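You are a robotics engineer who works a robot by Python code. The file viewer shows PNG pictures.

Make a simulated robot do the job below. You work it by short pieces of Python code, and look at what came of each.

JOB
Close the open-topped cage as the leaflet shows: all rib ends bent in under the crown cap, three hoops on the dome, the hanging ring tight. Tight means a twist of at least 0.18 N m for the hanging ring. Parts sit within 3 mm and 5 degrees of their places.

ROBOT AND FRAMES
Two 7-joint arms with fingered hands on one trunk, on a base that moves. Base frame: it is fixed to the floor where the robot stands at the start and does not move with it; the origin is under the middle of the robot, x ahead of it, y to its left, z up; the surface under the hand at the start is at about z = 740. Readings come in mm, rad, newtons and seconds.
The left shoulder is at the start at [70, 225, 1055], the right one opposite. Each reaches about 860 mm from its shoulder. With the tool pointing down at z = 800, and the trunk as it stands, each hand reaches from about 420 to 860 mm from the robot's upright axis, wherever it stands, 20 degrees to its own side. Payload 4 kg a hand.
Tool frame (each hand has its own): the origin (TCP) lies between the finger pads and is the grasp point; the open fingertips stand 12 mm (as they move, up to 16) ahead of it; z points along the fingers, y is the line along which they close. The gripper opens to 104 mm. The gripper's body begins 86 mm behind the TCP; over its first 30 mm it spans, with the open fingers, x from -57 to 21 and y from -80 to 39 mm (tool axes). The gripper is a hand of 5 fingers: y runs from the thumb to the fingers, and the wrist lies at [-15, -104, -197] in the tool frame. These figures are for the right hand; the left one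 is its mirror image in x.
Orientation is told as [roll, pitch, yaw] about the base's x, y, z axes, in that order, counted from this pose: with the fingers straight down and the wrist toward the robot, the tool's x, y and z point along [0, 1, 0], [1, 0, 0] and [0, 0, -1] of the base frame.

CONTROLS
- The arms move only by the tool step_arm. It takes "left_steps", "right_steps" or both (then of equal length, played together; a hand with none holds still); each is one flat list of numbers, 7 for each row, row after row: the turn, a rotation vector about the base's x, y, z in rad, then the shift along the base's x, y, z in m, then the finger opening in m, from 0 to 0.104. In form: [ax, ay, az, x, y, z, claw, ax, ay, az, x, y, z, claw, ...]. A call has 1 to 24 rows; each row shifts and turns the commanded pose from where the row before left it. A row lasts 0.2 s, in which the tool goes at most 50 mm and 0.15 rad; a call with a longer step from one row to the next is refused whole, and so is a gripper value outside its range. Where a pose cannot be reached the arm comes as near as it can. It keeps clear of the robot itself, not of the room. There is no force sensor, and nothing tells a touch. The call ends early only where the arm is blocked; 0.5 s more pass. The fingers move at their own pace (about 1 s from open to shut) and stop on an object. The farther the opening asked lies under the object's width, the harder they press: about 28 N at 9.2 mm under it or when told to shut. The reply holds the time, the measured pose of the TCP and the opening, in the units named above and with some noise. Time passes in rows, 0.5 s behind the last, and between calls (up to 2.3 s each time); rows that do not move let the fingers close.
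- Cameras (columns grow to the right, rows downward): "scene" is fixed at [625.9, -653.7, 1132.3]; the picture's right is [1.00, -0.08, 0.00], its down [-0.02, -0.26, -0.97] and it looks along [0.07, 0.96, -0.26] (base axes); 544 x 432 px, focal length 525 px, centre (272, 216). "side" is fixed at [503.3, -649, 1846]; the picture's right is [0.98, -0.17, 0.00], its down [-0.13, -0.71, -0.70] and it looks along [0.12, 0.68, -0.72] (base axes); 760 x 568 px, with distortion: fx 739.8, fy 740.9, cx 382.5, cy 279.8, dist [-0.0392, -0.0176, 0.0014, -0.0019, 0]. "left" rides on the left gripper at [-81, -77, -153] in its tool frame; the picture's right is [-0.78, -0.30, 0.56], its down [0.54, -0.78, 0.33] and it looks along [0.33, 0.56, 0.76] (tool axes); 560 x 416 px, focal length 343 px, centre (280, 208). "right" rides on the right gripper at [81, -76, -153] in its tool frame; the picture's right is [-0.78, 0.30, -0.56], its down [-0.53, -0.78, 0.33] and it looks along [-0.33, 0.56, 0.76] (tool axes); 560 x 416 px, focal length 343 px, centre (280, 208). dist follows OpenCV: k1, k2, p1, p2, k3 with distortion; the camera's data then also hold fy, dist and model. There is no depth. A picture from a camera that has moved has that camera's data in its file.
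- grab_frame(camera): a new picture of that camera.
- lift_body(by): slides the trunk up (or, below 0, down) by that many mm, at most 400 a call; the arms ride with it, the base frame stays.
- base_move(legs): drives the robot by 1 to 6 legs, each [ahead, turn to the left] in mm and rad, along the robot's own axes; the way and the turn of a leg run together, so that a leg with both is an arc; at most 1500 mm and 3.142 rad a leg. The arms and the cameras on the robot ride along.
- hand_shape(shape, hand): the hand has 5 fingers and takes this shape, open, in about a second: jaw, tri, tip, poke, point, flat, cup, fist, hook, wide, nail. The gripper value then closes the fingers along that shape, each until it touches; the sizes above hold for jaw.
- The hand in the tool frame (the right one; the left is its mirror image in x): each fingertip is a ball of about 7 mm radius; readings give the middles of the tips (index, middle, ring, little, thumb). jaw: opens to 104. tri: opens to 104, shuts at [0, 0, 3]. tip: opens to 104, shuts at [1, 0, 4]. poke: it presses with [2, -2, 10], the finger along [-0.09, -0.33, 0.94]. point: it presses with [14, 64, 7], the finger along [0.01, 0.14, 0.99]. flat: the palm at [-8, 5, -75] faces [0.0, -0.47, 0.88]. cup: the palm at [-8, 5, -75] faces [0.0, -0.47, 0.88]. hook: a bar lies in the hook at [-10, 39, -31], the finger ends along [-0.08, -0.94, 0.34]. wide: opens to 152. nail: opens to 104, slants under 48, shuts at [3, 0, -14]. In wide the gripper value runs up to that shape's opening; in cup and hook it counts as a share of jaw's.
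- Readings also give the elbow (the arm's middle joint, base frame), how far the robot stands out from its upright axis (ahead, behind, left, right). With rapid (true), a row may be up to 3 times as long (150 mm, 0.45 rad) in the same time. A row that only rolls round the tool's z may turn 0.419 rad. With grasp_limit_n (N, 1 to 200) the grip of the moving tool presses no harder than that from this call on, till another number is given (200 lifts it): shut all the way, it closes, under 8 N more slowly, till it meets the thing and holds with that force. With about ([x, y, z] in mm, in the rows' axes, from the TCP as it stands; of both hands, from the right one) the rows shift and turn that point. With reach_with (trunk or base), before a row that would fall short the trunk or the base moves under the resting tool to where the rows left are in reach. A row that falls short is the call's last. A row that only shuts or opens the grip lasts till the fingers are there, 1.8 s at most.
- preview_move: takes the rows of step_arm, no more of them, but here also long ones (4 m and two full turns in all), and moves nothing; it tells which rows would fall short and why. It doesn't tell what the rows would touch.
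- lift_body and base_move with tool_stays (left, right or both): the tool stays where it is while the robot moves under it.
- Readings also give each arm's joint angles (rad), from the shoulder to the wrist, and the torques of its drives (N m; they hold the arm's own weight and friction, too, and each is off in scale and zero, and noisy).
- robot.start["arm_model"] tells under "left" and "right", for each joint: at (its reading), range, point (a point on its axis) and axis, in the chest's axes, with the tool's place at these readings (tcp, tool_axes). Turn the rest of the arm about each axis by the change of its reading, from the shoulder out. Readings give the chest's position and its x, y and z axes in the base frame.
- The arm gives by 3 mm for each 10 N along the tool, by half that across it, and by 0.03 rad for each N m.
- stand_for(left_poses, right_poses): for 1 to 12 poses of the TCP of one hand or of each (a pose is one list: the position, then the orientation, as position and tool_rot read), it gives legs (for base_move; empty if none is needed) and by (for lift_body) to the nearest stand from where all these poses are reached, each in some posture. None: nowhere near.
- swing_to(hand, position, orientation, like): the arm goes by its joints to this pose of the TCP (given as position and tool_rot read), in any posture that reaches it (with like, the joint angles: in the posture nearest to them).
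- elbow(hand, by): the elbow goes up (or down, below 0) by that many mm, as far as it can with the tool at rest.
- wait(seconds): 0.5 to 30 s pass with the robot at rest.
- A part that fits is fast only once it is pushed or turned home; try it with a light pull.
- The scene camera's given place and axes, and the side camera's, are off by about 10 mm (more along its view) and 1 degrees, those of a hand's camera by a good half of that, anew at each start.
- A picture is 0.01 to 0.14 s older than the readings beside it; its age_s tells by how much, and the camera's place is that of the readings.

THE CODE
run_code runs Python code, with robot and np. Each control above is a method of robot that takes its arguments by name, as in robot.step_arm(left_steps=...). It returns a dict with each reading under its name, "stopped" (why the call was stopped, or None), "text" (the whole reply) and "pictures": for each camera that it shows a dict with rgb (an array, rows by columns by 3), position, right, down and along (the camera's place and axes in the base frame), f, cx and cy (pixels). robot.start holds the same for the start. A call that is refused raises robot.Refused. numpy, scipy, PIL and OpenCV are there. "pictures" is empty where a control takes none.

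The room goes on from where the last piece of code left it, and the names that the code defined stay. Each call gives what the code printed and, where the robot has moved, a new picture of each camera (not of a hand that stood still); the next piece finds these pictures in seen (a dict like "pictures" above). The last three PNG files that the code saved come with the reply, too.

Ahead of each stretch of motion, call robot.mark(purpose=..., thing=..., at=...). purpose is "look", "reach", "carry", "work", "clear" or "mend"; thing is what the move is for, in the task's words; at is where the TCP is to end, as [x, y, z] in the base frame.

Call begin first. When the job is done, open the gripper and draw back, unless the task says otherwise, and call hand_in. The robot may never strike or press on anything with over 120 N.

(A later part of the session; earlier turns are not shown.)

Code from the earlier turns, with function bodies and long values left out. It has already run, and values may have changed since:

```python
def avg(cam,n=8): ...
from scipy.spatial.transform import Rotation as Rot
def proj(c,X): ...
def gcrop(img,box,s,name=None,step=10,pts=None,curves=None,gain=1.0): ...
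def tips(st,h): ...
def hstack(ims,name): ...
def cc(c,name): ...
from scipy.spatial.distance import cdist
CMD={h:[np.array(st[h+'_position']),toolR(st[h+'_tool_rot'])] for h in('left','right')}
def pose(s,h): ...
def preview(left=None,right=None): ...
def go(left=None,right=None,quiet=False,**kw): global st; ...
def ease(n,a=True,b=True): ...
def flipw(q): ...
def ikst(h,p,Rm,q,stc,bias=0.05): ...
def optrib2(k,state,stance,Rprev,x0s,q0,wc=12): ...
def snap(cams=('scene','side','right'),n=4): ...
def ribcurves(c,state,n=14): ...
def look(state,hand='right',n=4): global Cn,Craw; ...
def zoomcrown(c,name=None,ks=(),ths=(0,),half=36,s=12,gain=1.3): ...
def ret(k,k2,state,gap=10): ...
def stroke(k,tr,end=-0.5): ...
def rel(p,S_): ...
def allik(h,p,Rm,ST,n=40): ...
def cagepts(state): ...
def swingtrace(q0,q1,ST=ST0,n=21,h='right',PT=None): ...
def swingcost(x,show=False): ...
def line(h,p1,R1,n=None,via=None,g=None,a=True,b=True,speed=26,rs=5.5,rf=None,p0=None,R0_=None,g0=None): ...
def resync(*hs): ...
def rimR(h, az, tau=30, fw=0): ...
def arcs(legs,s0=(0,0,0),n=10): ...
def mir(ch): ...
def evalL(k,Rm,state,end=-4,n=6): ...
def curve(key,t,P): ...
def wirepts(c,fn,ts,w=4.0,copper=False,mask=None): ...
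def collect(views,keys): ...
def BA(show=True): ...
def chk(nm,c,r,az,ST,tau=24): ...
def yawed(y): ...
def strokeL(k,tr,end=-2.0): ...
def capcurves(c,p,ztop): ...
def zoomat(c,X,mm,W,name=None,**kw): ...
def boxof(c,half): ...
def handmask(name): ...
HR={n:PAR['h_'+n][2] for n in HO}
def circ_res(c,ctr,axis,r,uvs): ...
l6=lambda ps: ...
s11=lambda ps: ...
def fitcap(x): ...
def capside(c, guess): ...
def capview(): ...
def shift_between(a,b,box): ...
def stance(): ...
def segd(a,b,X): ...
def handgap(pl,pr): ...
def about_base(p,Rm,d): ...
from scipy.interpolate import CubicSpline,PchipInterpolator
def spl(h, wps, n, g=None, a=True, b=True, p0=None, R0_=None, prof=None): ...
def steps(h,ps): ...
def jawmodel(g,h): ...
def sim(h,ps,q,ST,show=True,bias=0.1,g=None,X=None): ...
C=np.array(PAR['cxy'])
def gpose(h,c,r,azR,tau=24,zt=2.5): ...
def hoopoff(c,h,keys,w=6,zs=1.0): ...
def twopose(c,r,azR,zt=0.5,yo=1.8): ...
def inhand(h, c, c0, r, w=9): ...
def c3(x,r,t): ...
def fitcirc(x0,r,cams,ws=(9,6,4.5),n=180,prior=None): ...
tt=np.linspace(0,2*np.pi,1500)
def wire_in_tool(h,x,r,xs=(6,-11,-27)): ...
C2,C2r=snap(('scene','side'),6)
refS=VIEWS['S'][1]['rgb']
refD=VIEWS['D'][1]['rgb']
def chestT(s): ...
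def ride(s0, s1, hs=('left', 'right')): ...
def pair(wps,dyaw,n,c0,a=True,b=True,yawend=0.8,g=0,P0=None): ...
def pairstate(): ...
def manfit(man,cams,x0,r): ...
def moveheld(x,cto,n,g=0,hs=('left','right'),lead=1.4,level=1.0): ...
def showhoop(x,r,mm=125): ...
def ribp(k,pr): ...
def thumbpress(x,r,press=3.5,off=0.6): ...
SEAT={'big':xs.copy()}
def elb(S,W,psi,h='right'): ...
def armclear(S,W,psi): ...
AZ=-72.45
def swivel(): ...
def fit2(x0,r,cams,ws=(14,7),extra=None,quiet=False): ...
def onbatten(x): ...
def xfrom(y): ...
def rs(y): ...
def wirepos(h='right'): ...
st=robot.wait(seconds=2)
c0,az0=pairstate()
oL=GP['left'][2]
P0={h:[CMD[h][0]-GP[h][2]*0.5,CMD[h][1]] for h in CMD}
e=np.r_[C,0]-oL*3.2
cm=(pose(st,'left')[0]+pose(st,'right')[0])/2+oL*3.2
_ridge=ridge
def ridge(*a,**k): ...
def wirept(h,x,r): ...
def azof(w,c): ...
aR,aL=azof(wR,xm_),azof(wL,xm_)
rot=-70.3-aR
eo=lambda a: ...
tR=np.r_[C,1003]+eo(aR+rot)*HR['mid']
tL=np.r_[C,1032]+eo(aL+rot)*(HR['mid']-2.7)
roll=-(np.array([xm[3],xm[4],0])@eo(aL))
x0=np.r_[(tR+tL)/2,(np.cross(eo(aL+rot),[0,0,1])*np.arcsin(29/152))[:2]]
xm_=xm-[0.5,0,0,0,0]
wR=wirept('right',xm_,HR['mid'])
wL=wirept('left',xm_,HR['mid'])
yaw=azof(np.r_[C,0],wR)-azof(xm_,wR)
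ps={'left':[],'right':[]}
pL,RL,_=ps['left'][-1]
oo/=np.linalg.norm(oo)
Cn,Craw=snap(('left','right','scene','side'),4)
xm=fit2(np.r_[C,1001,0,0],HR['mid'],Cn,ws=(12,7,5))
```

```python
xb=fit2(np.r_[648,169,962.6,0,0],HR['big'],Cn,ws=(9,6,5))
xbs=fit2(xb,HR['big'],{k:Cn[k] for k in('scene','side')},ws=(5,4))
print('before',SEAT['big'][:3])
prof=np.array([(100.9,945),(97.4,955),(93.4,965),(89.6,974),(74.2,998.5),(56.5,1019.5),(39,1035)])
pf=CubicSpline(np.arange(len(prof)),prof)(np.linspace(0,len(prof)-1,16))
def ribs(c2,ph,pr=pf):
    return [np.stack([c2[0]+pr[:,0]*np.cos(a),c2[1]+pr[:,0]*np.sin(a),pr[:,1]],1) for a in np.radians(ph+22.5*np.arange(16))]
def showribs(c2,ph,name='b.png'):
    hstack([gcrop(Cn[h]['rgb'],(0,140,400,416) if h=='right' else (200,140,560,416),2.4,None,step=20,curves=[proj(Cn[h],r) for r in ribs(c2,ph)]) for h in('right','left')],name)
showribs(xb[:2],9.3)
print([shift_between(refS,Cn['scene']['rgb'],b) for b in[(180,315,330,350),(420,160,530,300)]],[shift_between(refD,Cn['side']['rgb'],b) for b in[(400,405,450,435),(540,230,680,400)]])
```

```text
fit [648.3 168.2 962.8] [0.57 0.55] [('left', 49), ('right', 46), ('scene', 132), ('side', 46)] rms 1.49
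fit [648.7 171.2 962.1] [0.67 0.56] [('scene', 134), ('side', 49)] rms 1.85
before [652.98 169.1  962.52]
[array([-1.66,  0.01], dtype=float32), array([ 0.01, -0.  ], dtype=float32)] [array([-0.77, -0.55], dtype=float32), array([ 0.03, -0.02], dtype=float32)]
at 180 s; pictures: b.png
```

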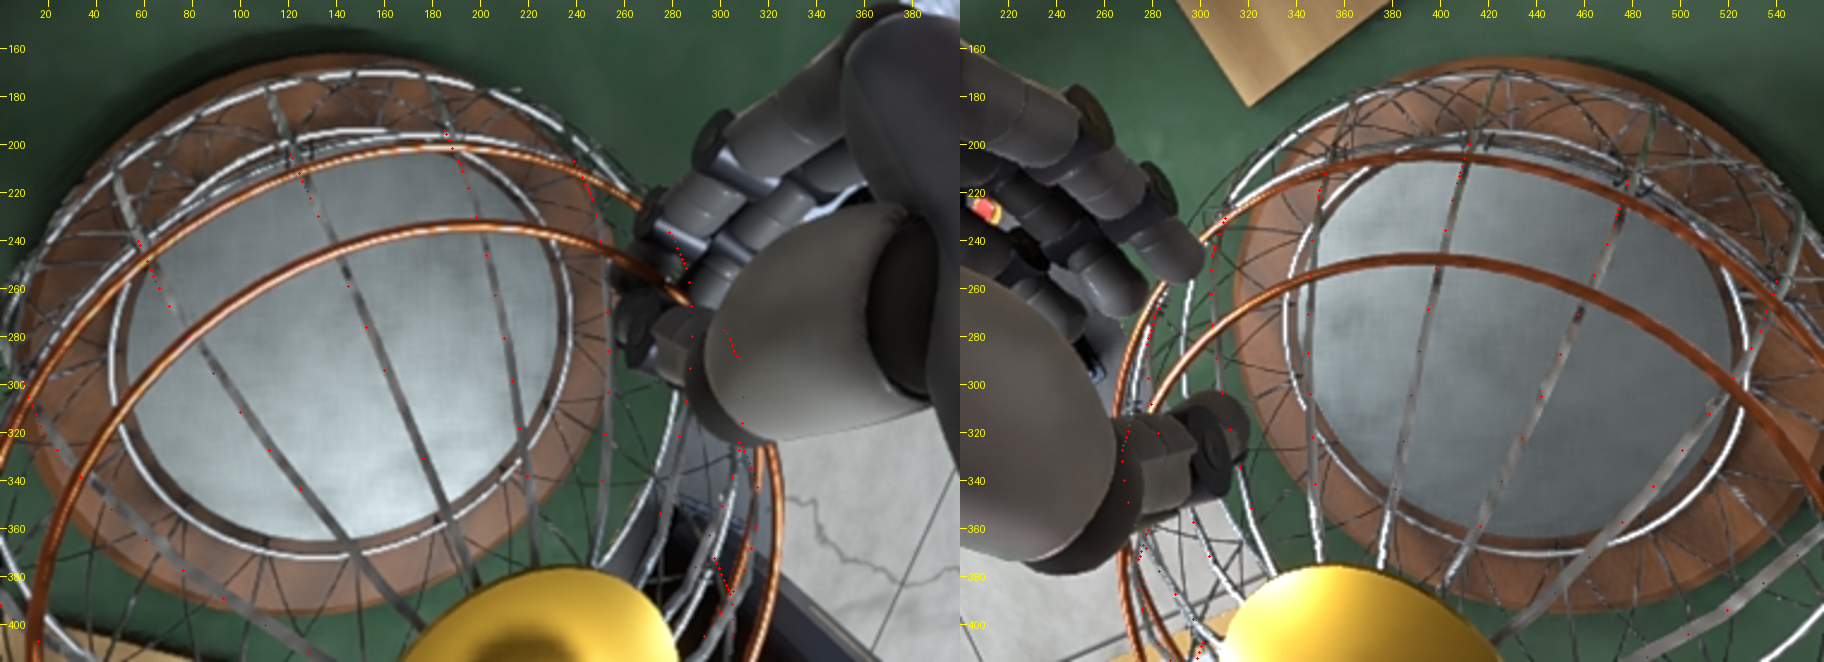

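```python
st=robot.wait(seconds=0.5)
for h in('left','right'):
    T=tips(st,h);d=T[:,:2]-[648.3,168.7];print(h,st[h+'_grip_width'],st[h+'_fingertips'],pose(st,h)[0]-CMD[h][0],st[h+'_joint torques'])
    RB=np.vstack(ribs([648.3,168.7],9.5,CubicSpline(np.arange(len(prof)),prof)(np.linspace(0,len(prof)-1,120))))
    print('  r',np.linalg.norm(d,axis=1).round(1),'az',np.degrees(np.arctan2(d[:,1],d[:,0])).round(1),'z',T[:,2].round(1),'dist to rib',cdist(T,RB).min(1).round(1))
Cs=cc(avg('scene',8),'scene')
hstack([gcrop(im,(160,100,335,355),4,gain=1.3) for im in(C2['scene']['rgb'],Cs['rgb'])],'a.png')
def edges(im,y,x0,x1):
    g=im[y-1:y+2,x0:x1].astype(float).mean(0);d=np.linalg.norm(np.diff(g,axis=0),axis=1);j=d.argmax();w=d[max(0,j-1):j+2];return round(x0+max(0,j-1)+(w*np.arange(len(w))).sum()/w.sum()+1,2)
for im in(C2['scene']['rgb'],Cs['rgb']):print([edges(im,y,158,175) for y in(305,312,318)],[edges(im,y,320,335) for y in(303,310,316)],edges(im,124,232,244))
```

```text
left 19.0 [[-5.4, 16.7, 4.2], [11.3, 16.7, 3.5], [27.7, 16.8, -0.4], [43.3, 20.8, -11.4], [0.1, -17.6, 4.0]] [-0.48 -0.85  1.15] [17.8, 0.38, 5.76, -2.1, -0.02, -0.46, 0.01]
  r [ 92.1  94.   99.7 112.9  61. ] az [113.7 123.8 132.8 138.6 117.9] z [1017.6 1019.5 1024.2 1033.8 1032.1] dist to rib [28.3 28.5 39.1 52.9 12.8]
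right 3.3 [[6.0, 6.0, 3.3], [-11.8, 8.4, 2.8], [-27.1, 2.7, -0.2], [-42.0, 4.9, -12.1], [1.1, -3.8, 2.3]] [-0.99 -1.04  2.14] [12.89, -0.92, 8.89, -1.5, -0.16, 0.14, 0.22]
  r [78.6 82.2 82.4 94.4 70. ] az [-63.9 -76.5 -87.2 -93.7 -67.3] z [ 997.4  998.2 1004.5 1015.6 1002.7] dist to rib [ 8.6  8.5 13.7 29.6 11.5]
[np.float64(167.02), np.float64(168.71), np.float64(173.58)] [np.float64(328.01), np.float64(327.82), np.float64(326.83)] 240.98
[np.float64(164.84), np.float64(166.88), np.float64(172.05)] [np.float64(325.95), np.float64(325.96), np.float64(324.83)] 238.96
at 181 s; pictures: scene, left, side, a.png
```

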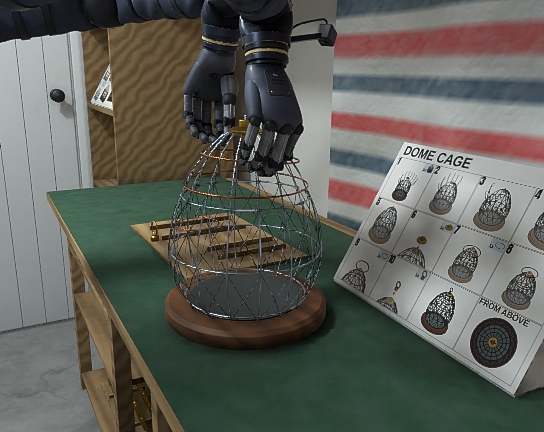

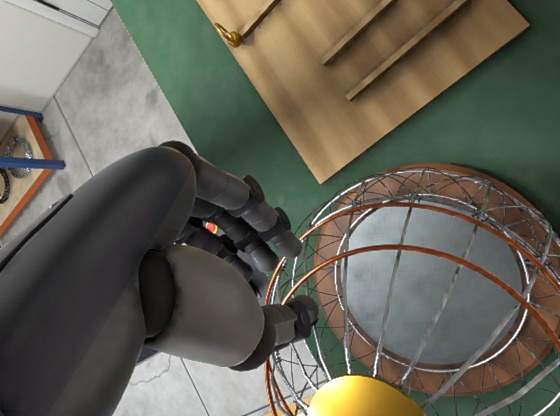

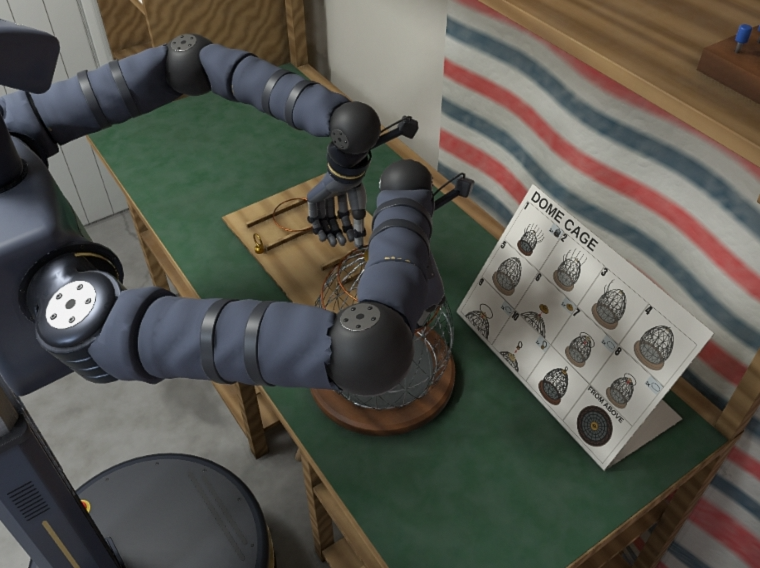

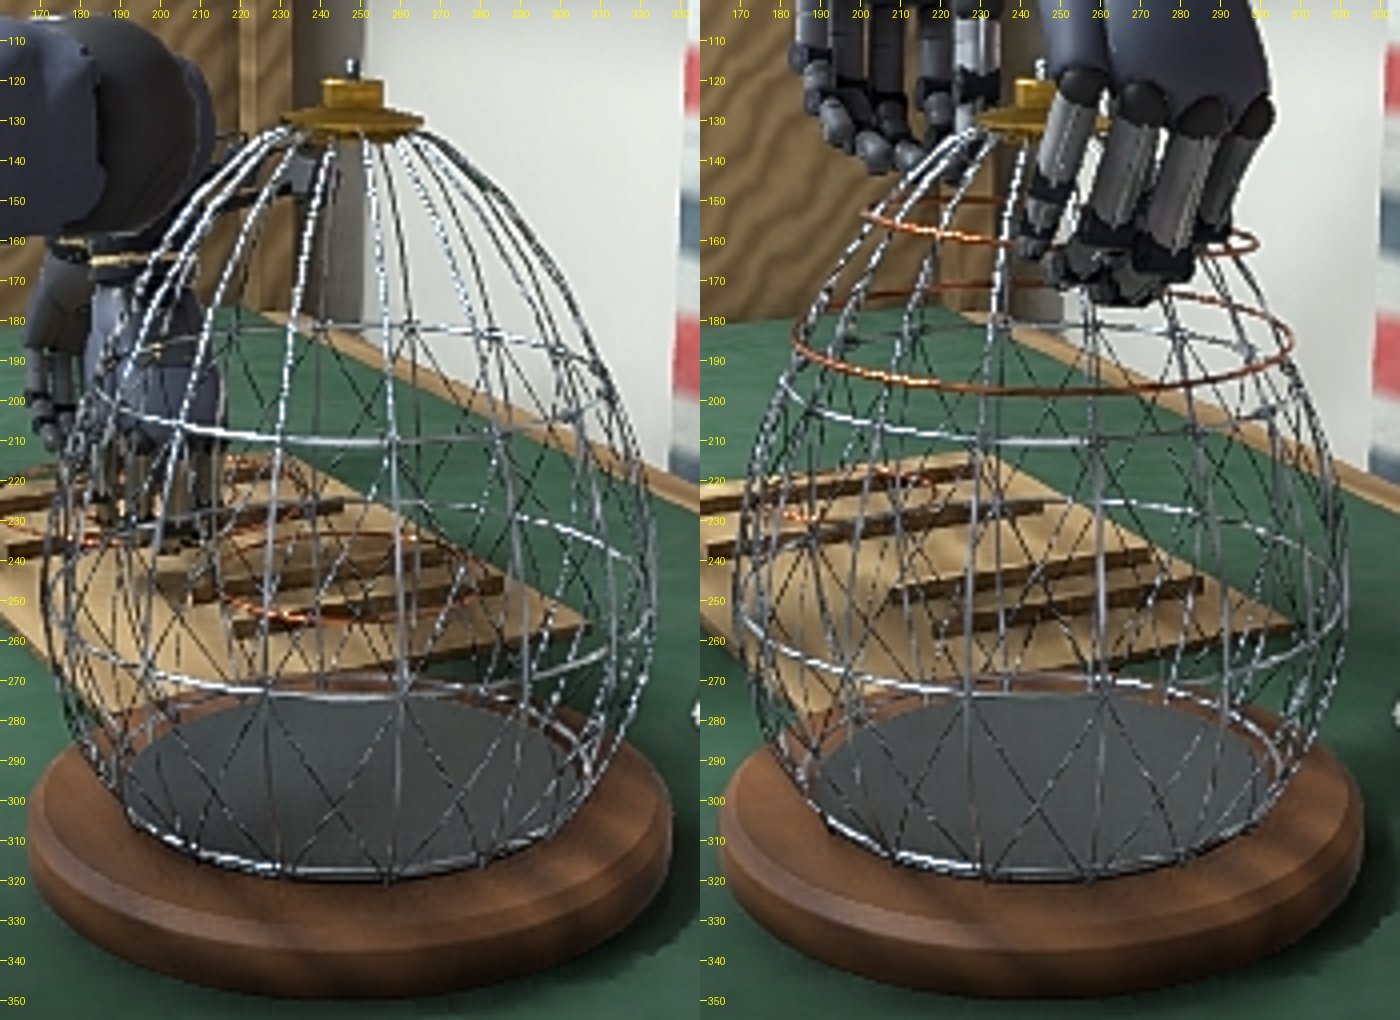

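```python
C=np.array([648.3,169.0]);PH=9.5
robot.mark(purpose='work',thing='middle hoop',at=[675,102,1008])
xm_=xm-[0.4,0,0,0,0];wR=wirept('right',xm_,HR['mid']);aR=azof(wR,np.r_[C,0]);yaw=azof(np.r_[C,0],wR)-azof(xm_,wR)+0.8
tR=np.r_[C,wR[2]+4.5]+eo(aR)*(HR['mid']+0.3);print(wR,tR,yaw)
pr=[]
for f,fz in((.1,.7),(.45,1),(.85,1),(1,1)):
    Rz=Rot.from_euler('z',yaw*f,degrees=True).as_matrix()@Rot.from_rotvec(eo(aR+180)*np.radians(-4.0)*f).as_matrix()
    pr.append((wR+(tR-wR)*[f,f,fz]+Rz@(CMD['right'][0]-wR),Rz@CMD['right'][1],0))
go(right=pr);print(st['right_fingertips'])
Cn,Craw=snap(('left','right','scene','side'),4)
xm=fit2(np.r_[C+[2,0],1005,-0.05,0],HR['mid'],Cn,ws=(12,7,5));print(wire_in_tool('right',xm,HR['mid']),wirept('right',xm,HR['mid']),wirept('left',xm,HR['mid']))
xb=fit2(xb,HR['big'],Cn,ws=(6,5))
showhoop(xm,HR['mid'],105)
```

```text
[ 678.25   95.3  1006.3 ] [ 677.08   98.19 1010.8 ] 5.004860802381304
right t 182.3 pos [ 674.7  102.7 1008.2] err [-1.07 -0.86  2.46] rot err [0.36 0.35 0.15] grip 3.4 
   q [1.899, 0.953, -1.895, 1.88, -1.55, 1.634, -0.724] tau [11.91, -2.17, 9.58, -1.55, -0.19, -0.31, 0.26]
[[6.1, 7.5, 3.1], [-11.8, 8.4, 2.8], [-27.1, 2.7, -0.2], [-42.1, 6.9, -11.7], [0.7, -4.6, 0.9]]
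fit [ 654.3  170.  1005.3] [-5.81  2.27] [('left', 57), ('right', 63), ('scene', 86), ('side', 33)] rms 2.51
[[6.0, 4.8, -5.6], [-11.0, 0.7, -4.8], [-27.0, -7.0, -2.1]] [ 677.53   97.75 1011.69] [ 612.35  233.33 1000.47]
fit [648.2 168.7 962.7] [0.63 0.57] [('left', 50), ('right', 47), ('scene', 139), ('side', 64)] rms 1.65
box (181, 88, 317, 224) scale 7
box (319, 208, 451, 340) scale 7
at 182 s; pictures: scene, right, side, a.png, b.png
```

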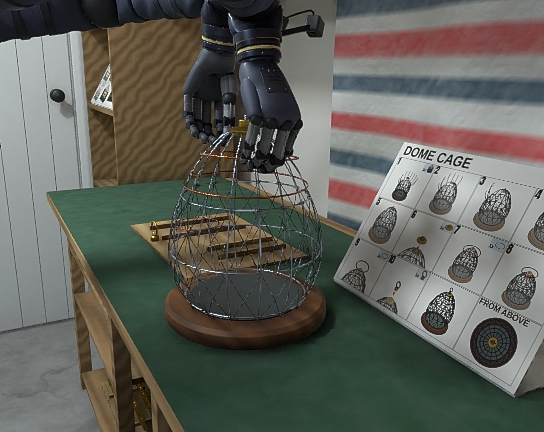

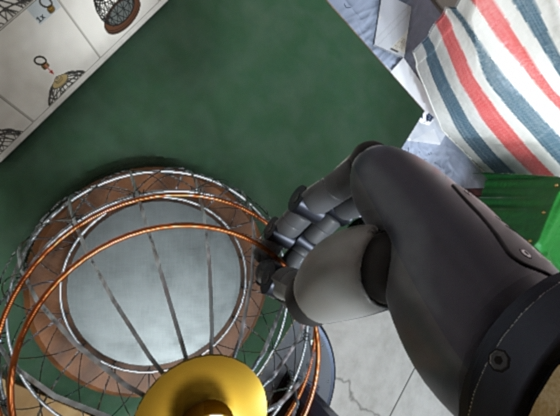

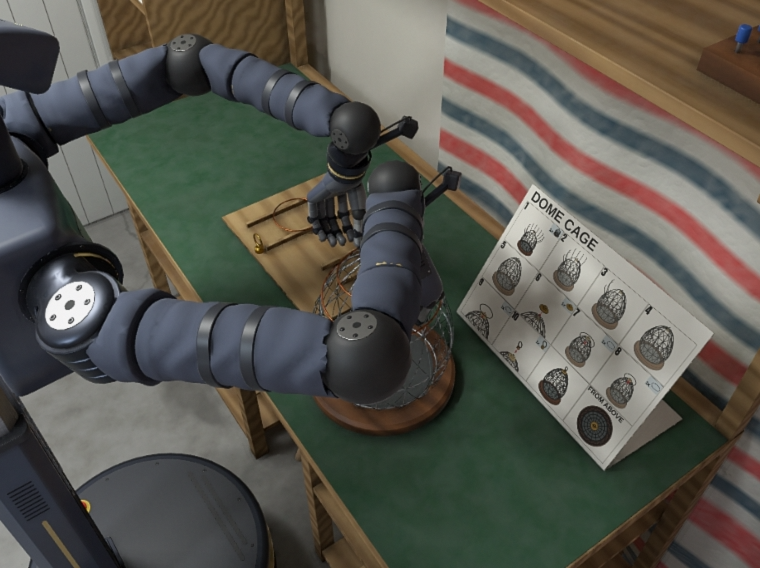

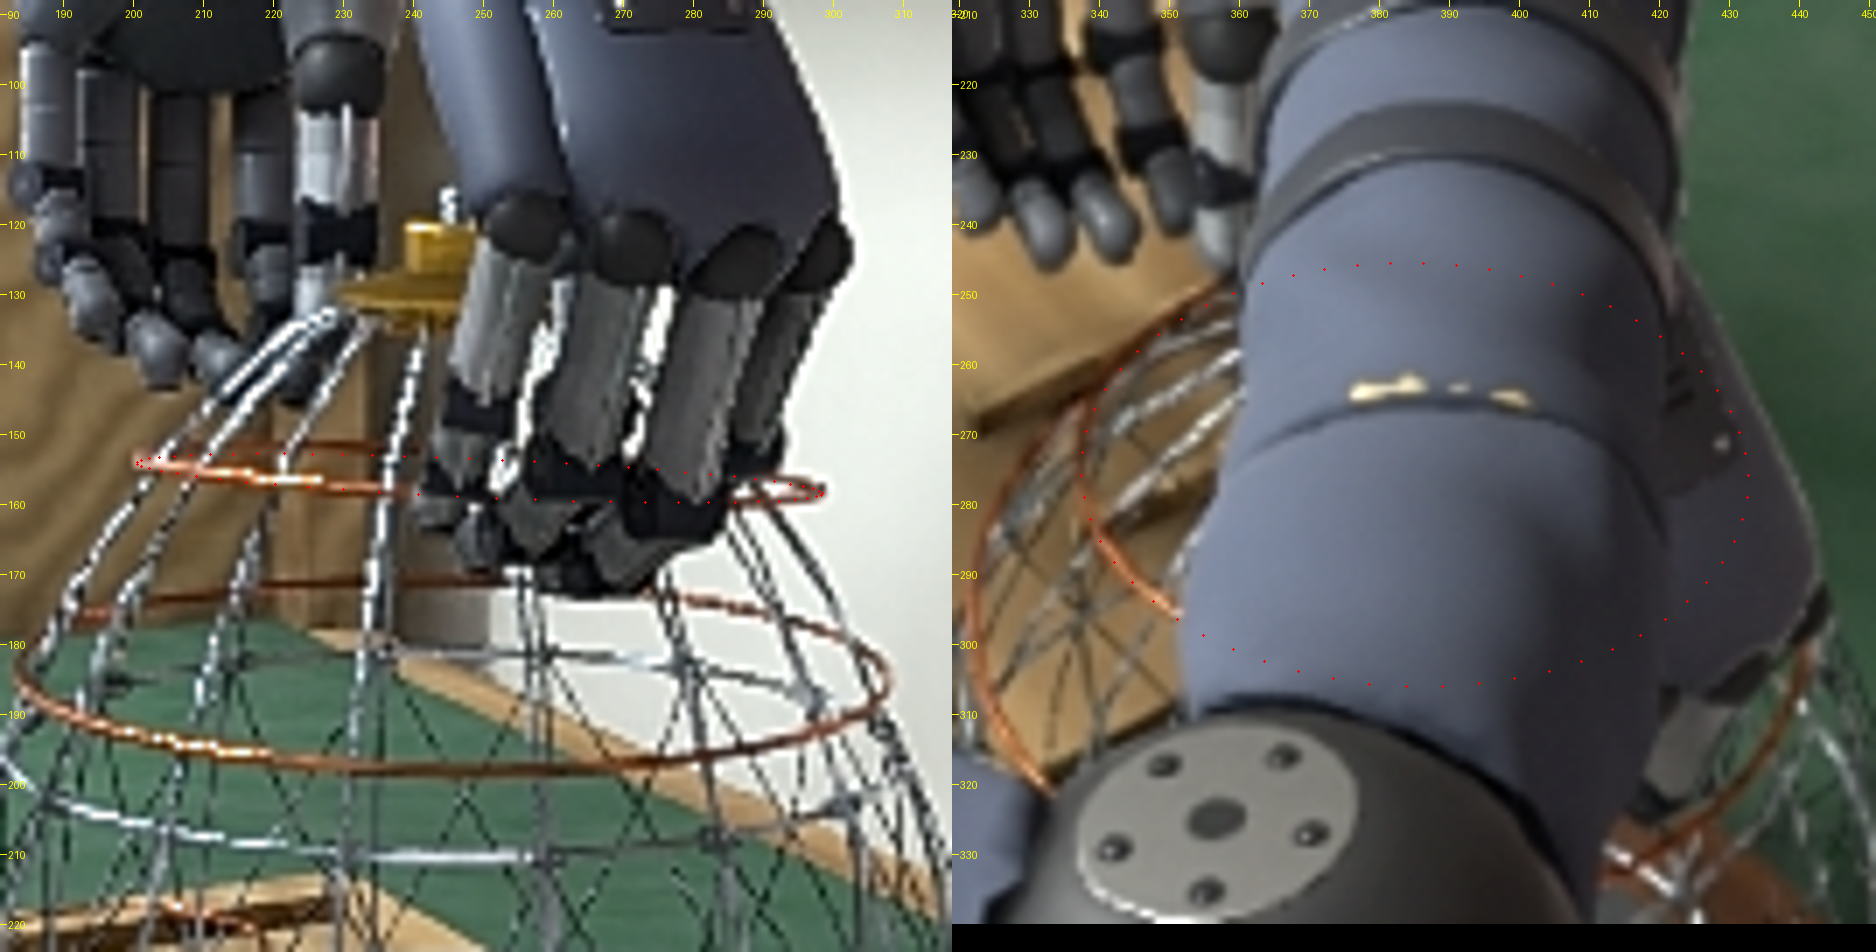

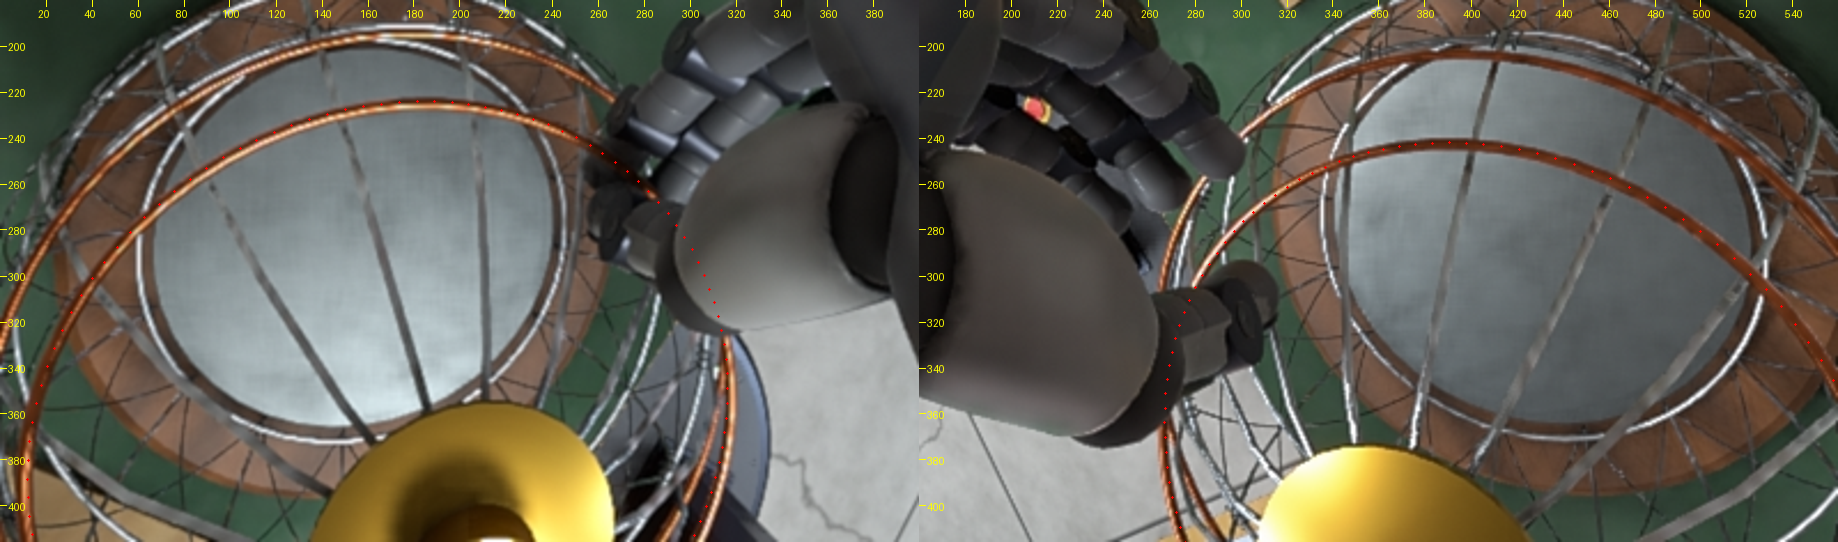

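```python
def manres(man,cams,x,r):
    o=[]
    for h,v in man.items():
        P=proj(cams[h],c3(x,r,tt));v=np.array(v,float);j=cdist(v,P).argmin(1).clip(1,len(tt)-2);tg=P[j+1]-P[j-1];tg/=np.linalg.norm(tg,axis=1)[:,None]
        o.append(((v-P[j])*np.stack([-tg[:,1],tg[:,0]],1)).sum(1)/0.25)
    return np.concatenate(o)
man={'scene':[(215,151.3),(225,151.1),(235,151.4),(215,156),(225,156.8),(235,157.6),(200.6,153.6),(298.5,158.3),(290,159.6),(292,156.7)]}
x2=fit2(xm+[0,0,1,0.025,0],HR['mid'],{k:Cn[k] for k in('left','right','side')},ws=(7,5),extra=lambda x:manres(man,Cn,x,HR['mid']))
pfine=CubicSpline(np.arange(len(prof)),prof)(np.linspace(0,len(prof)-1,240))
def gaps(x,r):
    W=c3(x,r,tt);return np.array([cdist(W,rb).min()-2.7 for rb in ribs(C,PH,pfine)]).round(1)
print(PH+22.5*np.arange(16),gaps(x2,HR['mid']),gaps(xb,HR['big']),sep='\n');print(wirept('right',x2,HR['mid']))
for nm,r in(('mid',HR['mid']),('small',HR['small']),('big',HR['big'])):
    zs=np.arange(950,1040,.25);g=[np.min(np.hypot(pfine[:,0]-r,pfine[:,1]-z))*np.sign(r-np.interp(z,pfine[:,1],pfine[:,0])) for z in zs];print(nm,zs[np.argmin(np.abs(np.array(g)-2.7))])
```

```text
fit [ 654.4  169.9 1006.9] [-4.97  2.88] [('left', 57), ('right', 62), ('side', 33)] rms 0.78
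[  9.5  32.   54.5  77.   99.5 122.  144.5 167.  189.5 212.  234.5 257.  279.5 302.  324.5 347. ]
[ 5.8  4.1  2.4  1.   0.1 -0.2  0.   0.8  1.9  3.3  4.8  6.2  7.3  8.   7.9  7.2]
[-0.1  0.1  0.2  0.4  0.5  0.7  0.8  0.8  0.7  0.6  0.5  0.3  0.1 -0.  -0.1 -0.1]
[ 677.51   97.55 1011.98]
mid 1000.5
small 1024.75
big 961.75
at 182 s; pictures: none, as the robot has not moved
```

```python
wR=wirept('right',x2,HR['mid']);tR=wR+eo(212)*10.0+eo(122)*2.3+[0,0,10.5];print(tR,np.linalg.norm(tR[:2]-C),azof(tR,np.r_[C,0]))
pr=[]
for f,fz in((.03,.6),(.3,1),(.75,1),(1,1)):
    Rz=Rot.from_euler('z',-5*f,degrees=True).as_matrix()
    pr.append((wR+(tR-wR)*[f,f,fz]+Rz@(CMD['right'][0]-wR),Rz@CMD['right'][1],0))
RB=np.vstack(ribs(C,PH,pfine));err=pose(st,'right')[0]-CMD['right'][0]
for p,Rm,_ in pr:print((cdist(p+err+np.array(st['right_fingertips'])@Rm.T,RB).min(1)-[8.4,8.4,8.4,8.4,9.4]).round(1))
go(right=pr);print(st['right_fingertips'])
Cn,Craw=snap(('left','right','scene','side'),4)
xm=fit2(np.r_[C+[1,0],1012,-0.13,-0.02],HR['mid'],{k:Cn[k] for k in('left','right','side')},ws=(12,7,5));print(wire_in_tool('right',xm,HR['mid']),wirept('right',xm,HR['mid']));print(gaps(xm,HR['mid']))
showhoop(xm,HR['mid'],105)
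```

```text
[ 667.81   94.2  1022.48] 77.30207194336664 -75.38055125513839
[ 2.1  3.6  9.3 26.7  3.3]
[ 5.6  5.2 13.  28.3  3.9]
[ 8.8  5.3 14.3 27.9  1. ]
[ 7.6  6.  13.4 27.9 -0.3]
right t 183.6 pos [ 667.4  100.3 1018.4] err [ 0.79 -0.04  2.16] rot err [0.51 0.2  0.5 ] grip 1.3 
   q [1.918, 0.967, -1.881, 1.909, -1.522, 1.669, -0.63] tau [10.78, -1.78, 8.62, -1.12, 0.28, 0.31, 0.13]
[[5.9, 6.9, 3.9], [-10.8, 6.9, 2.9], [-27.1, 2.7, -0.2], [-42.1, 4.6, -12.1], [1.3, -4.6, 2.2]]
fit [ 649.6  167.7 1011.6] [-6.77 -1.57] [('left', 55), ('right', 60), ('side', 30)] rms 0.9
[[6.0, 5.0, -4.9], [-10.9, 2.1, -3.5], [-27.0, -4.1, -0.2]] [ 669.89   94.94 1020.85]
[ 7.7  5.   2.4  0.5 -0.4 -0.3  0.8  2.9  5.4  8.1 10.5 12.3 13.3 13.2 12.2 10.3]
box (178, 84, 314, 220) scale 7
box (315, 205, 449, 339) scale 7
at 184 s; pictures: scene, right, side, a.png, b.png
```

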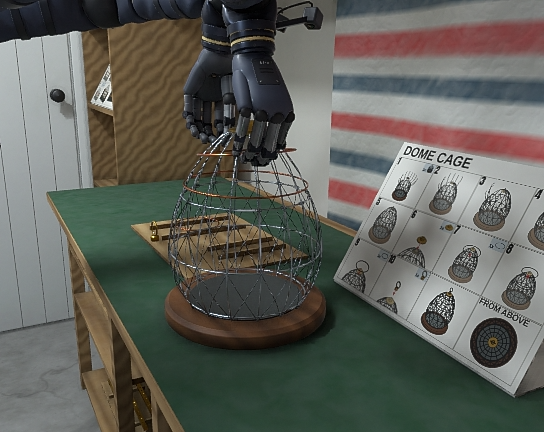

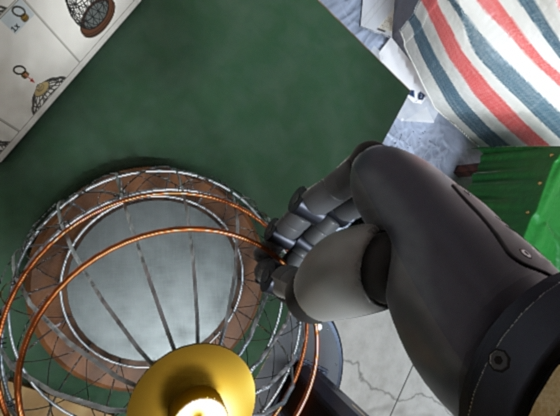

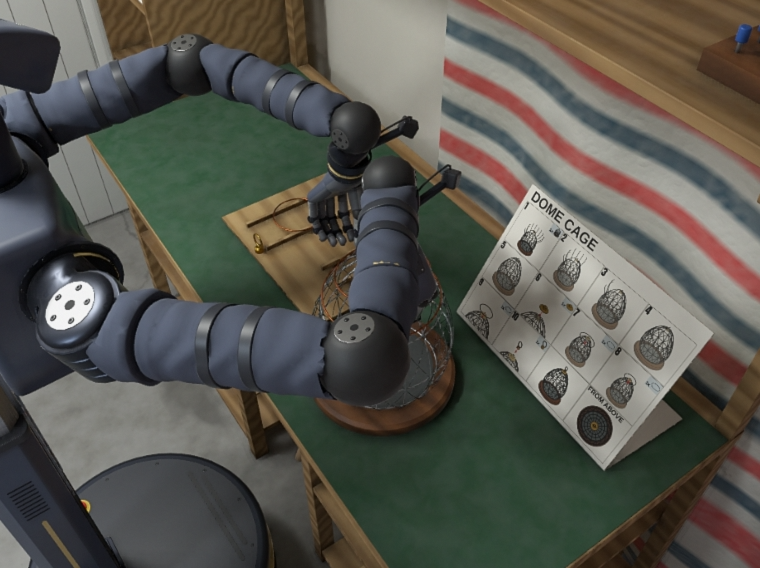

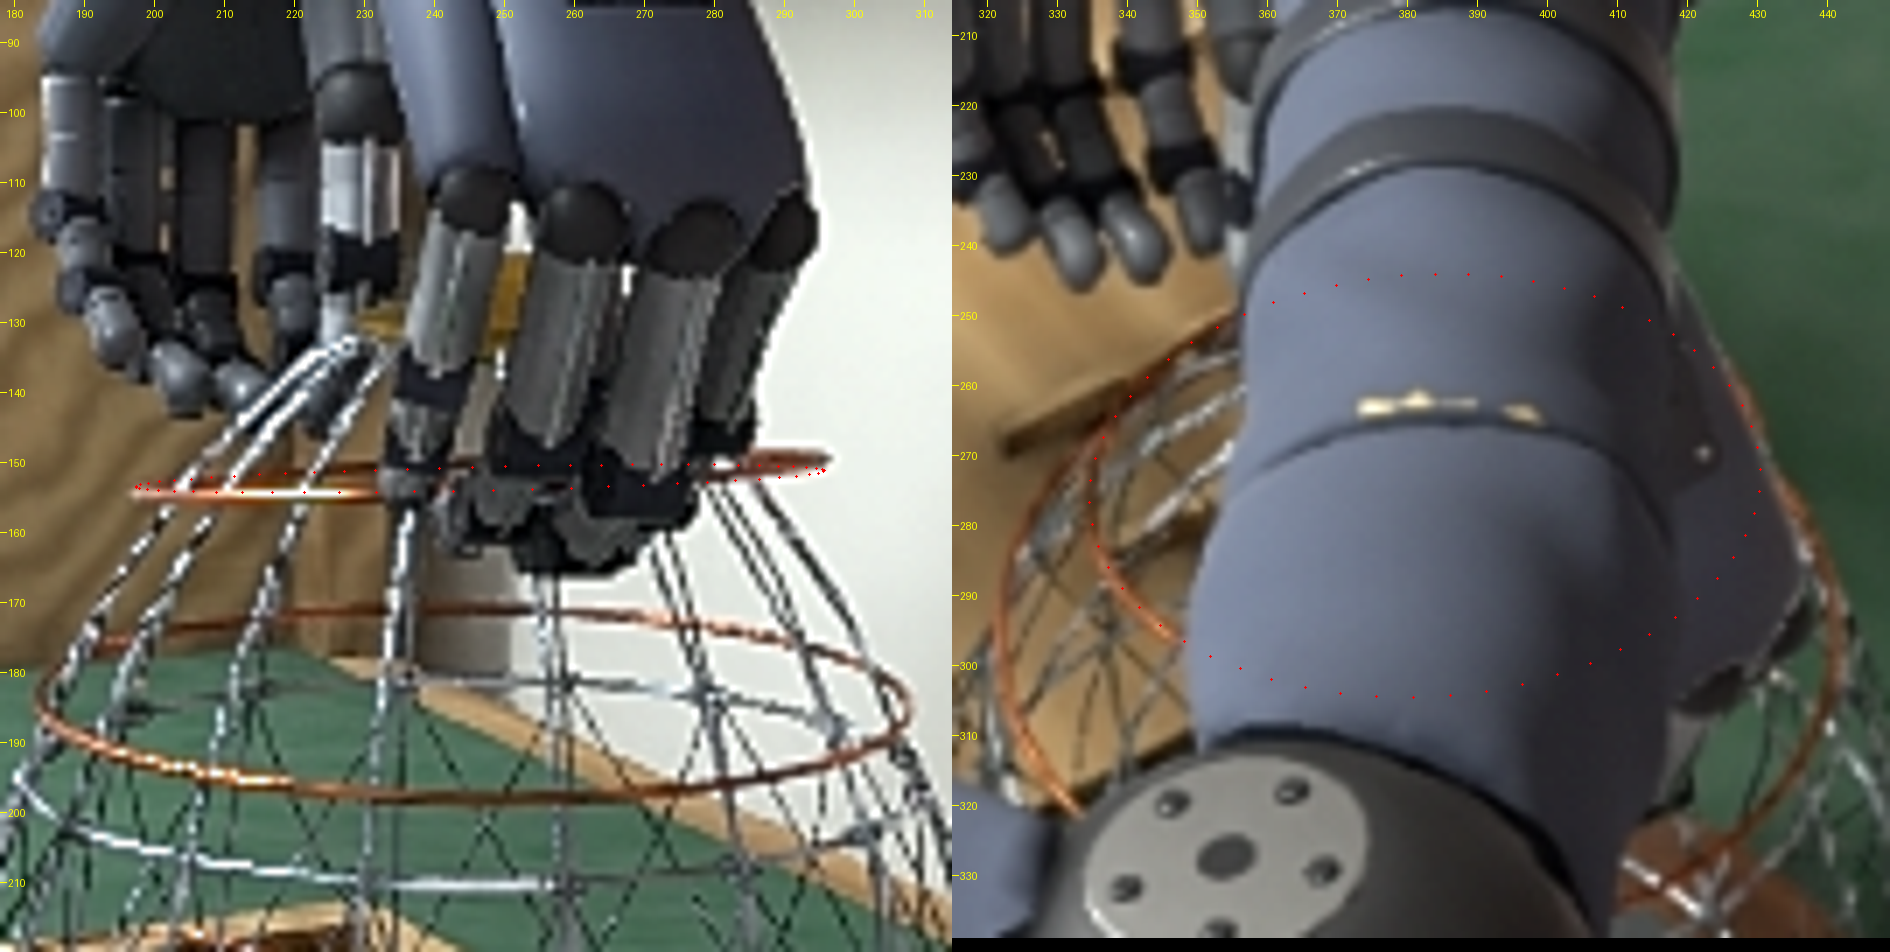

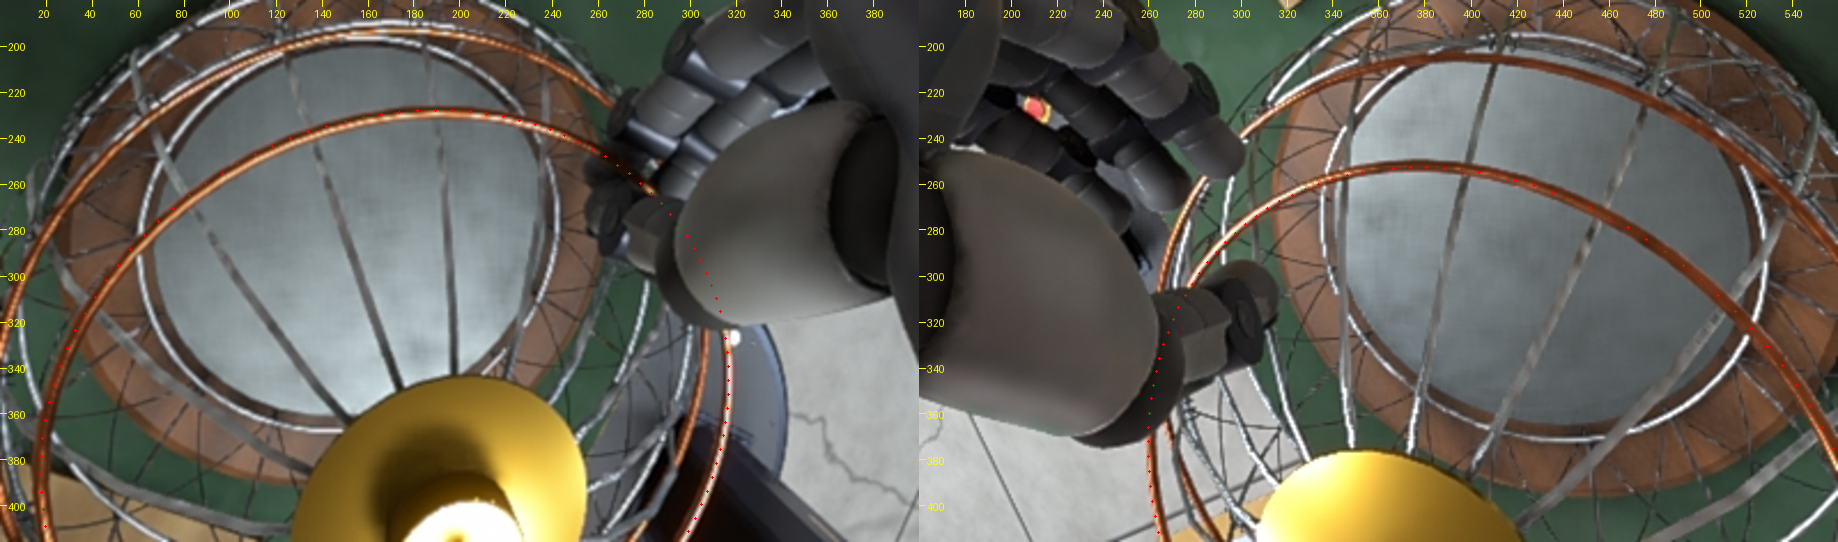

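```python
p,Rm=CMD['right'];oo=np.r_[Rm[:2,1],0];oo/=np.linalg.norm(oo)
p1=p+eo(128)*2.2+[0,0,6.5]
pr=[(p+[0,0,4],Rm,0),(p1,Rm,0),(p1,Rm,0),(p1+oo*2,Rm,6.4),(p1+oo*5,Rm,6.4),(p1+oo*8,Rm,6.4),(p1+oo*11,Rm,13),(p1+oo*13,Rm,13),(p1+oo*14,Rm,13)]
go(right=pr);print(st['right_fingertips'])
Cn,Craw=snap(('left','right','scene','side'),4)
xm=fit2(np.r_[C,1001,0,0],HR['mid'],Cn,ws=(12,7,5));print(gaps(xm,HR['mid']))
xb=fit2(xb,HR['big'],Cn,ws=(6,5))
showhoop(xm,HR['mid'],105)
```

```text
right t 185.5 pos [ 669.9   88.7 1024. ] err [-0.96 -0.55  1.26] rot err [0.44 0.34 0.05] grip 11.2 
   q [1.927, 0.998, -1.874, 1.909, -1.52, 1.688, -0.653] tau [11.31, -1.32, 8.73, -1.57, -0.13, 0.19, 0.15]
[[5.5, 14.3, 4.3], [-11.2, 13.3, 3.7], [-26.9, 14.6, 0.1], [-41.7, 15.6, -12.6], [0.7, -13.9, 3.0]]
fit [642.5 173.5 999. ] [-4.21 -4.8 ] [('left', 65), ('right', 60), ('scene', 91), ('side', 37)] rms 2.64
[-1.7 -1.3 -0.9 -0.5 -0.2  0.   0.2  0.3  0.3  0.  -0.4 -0.9 -1.4 -1.8 -1.9 -2. ]
fit [648.1 169.8 962.3] [0.64 0.53] [('left', 49), ('right', 46), ('scene', 153), ('side', 67)] rms 1.79
box (175, 92, 309, 226) scale 7
box (311, 210, 443, 342) scale 7
at 186 s; pictures: scene, right, side, a.png, b.png
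```

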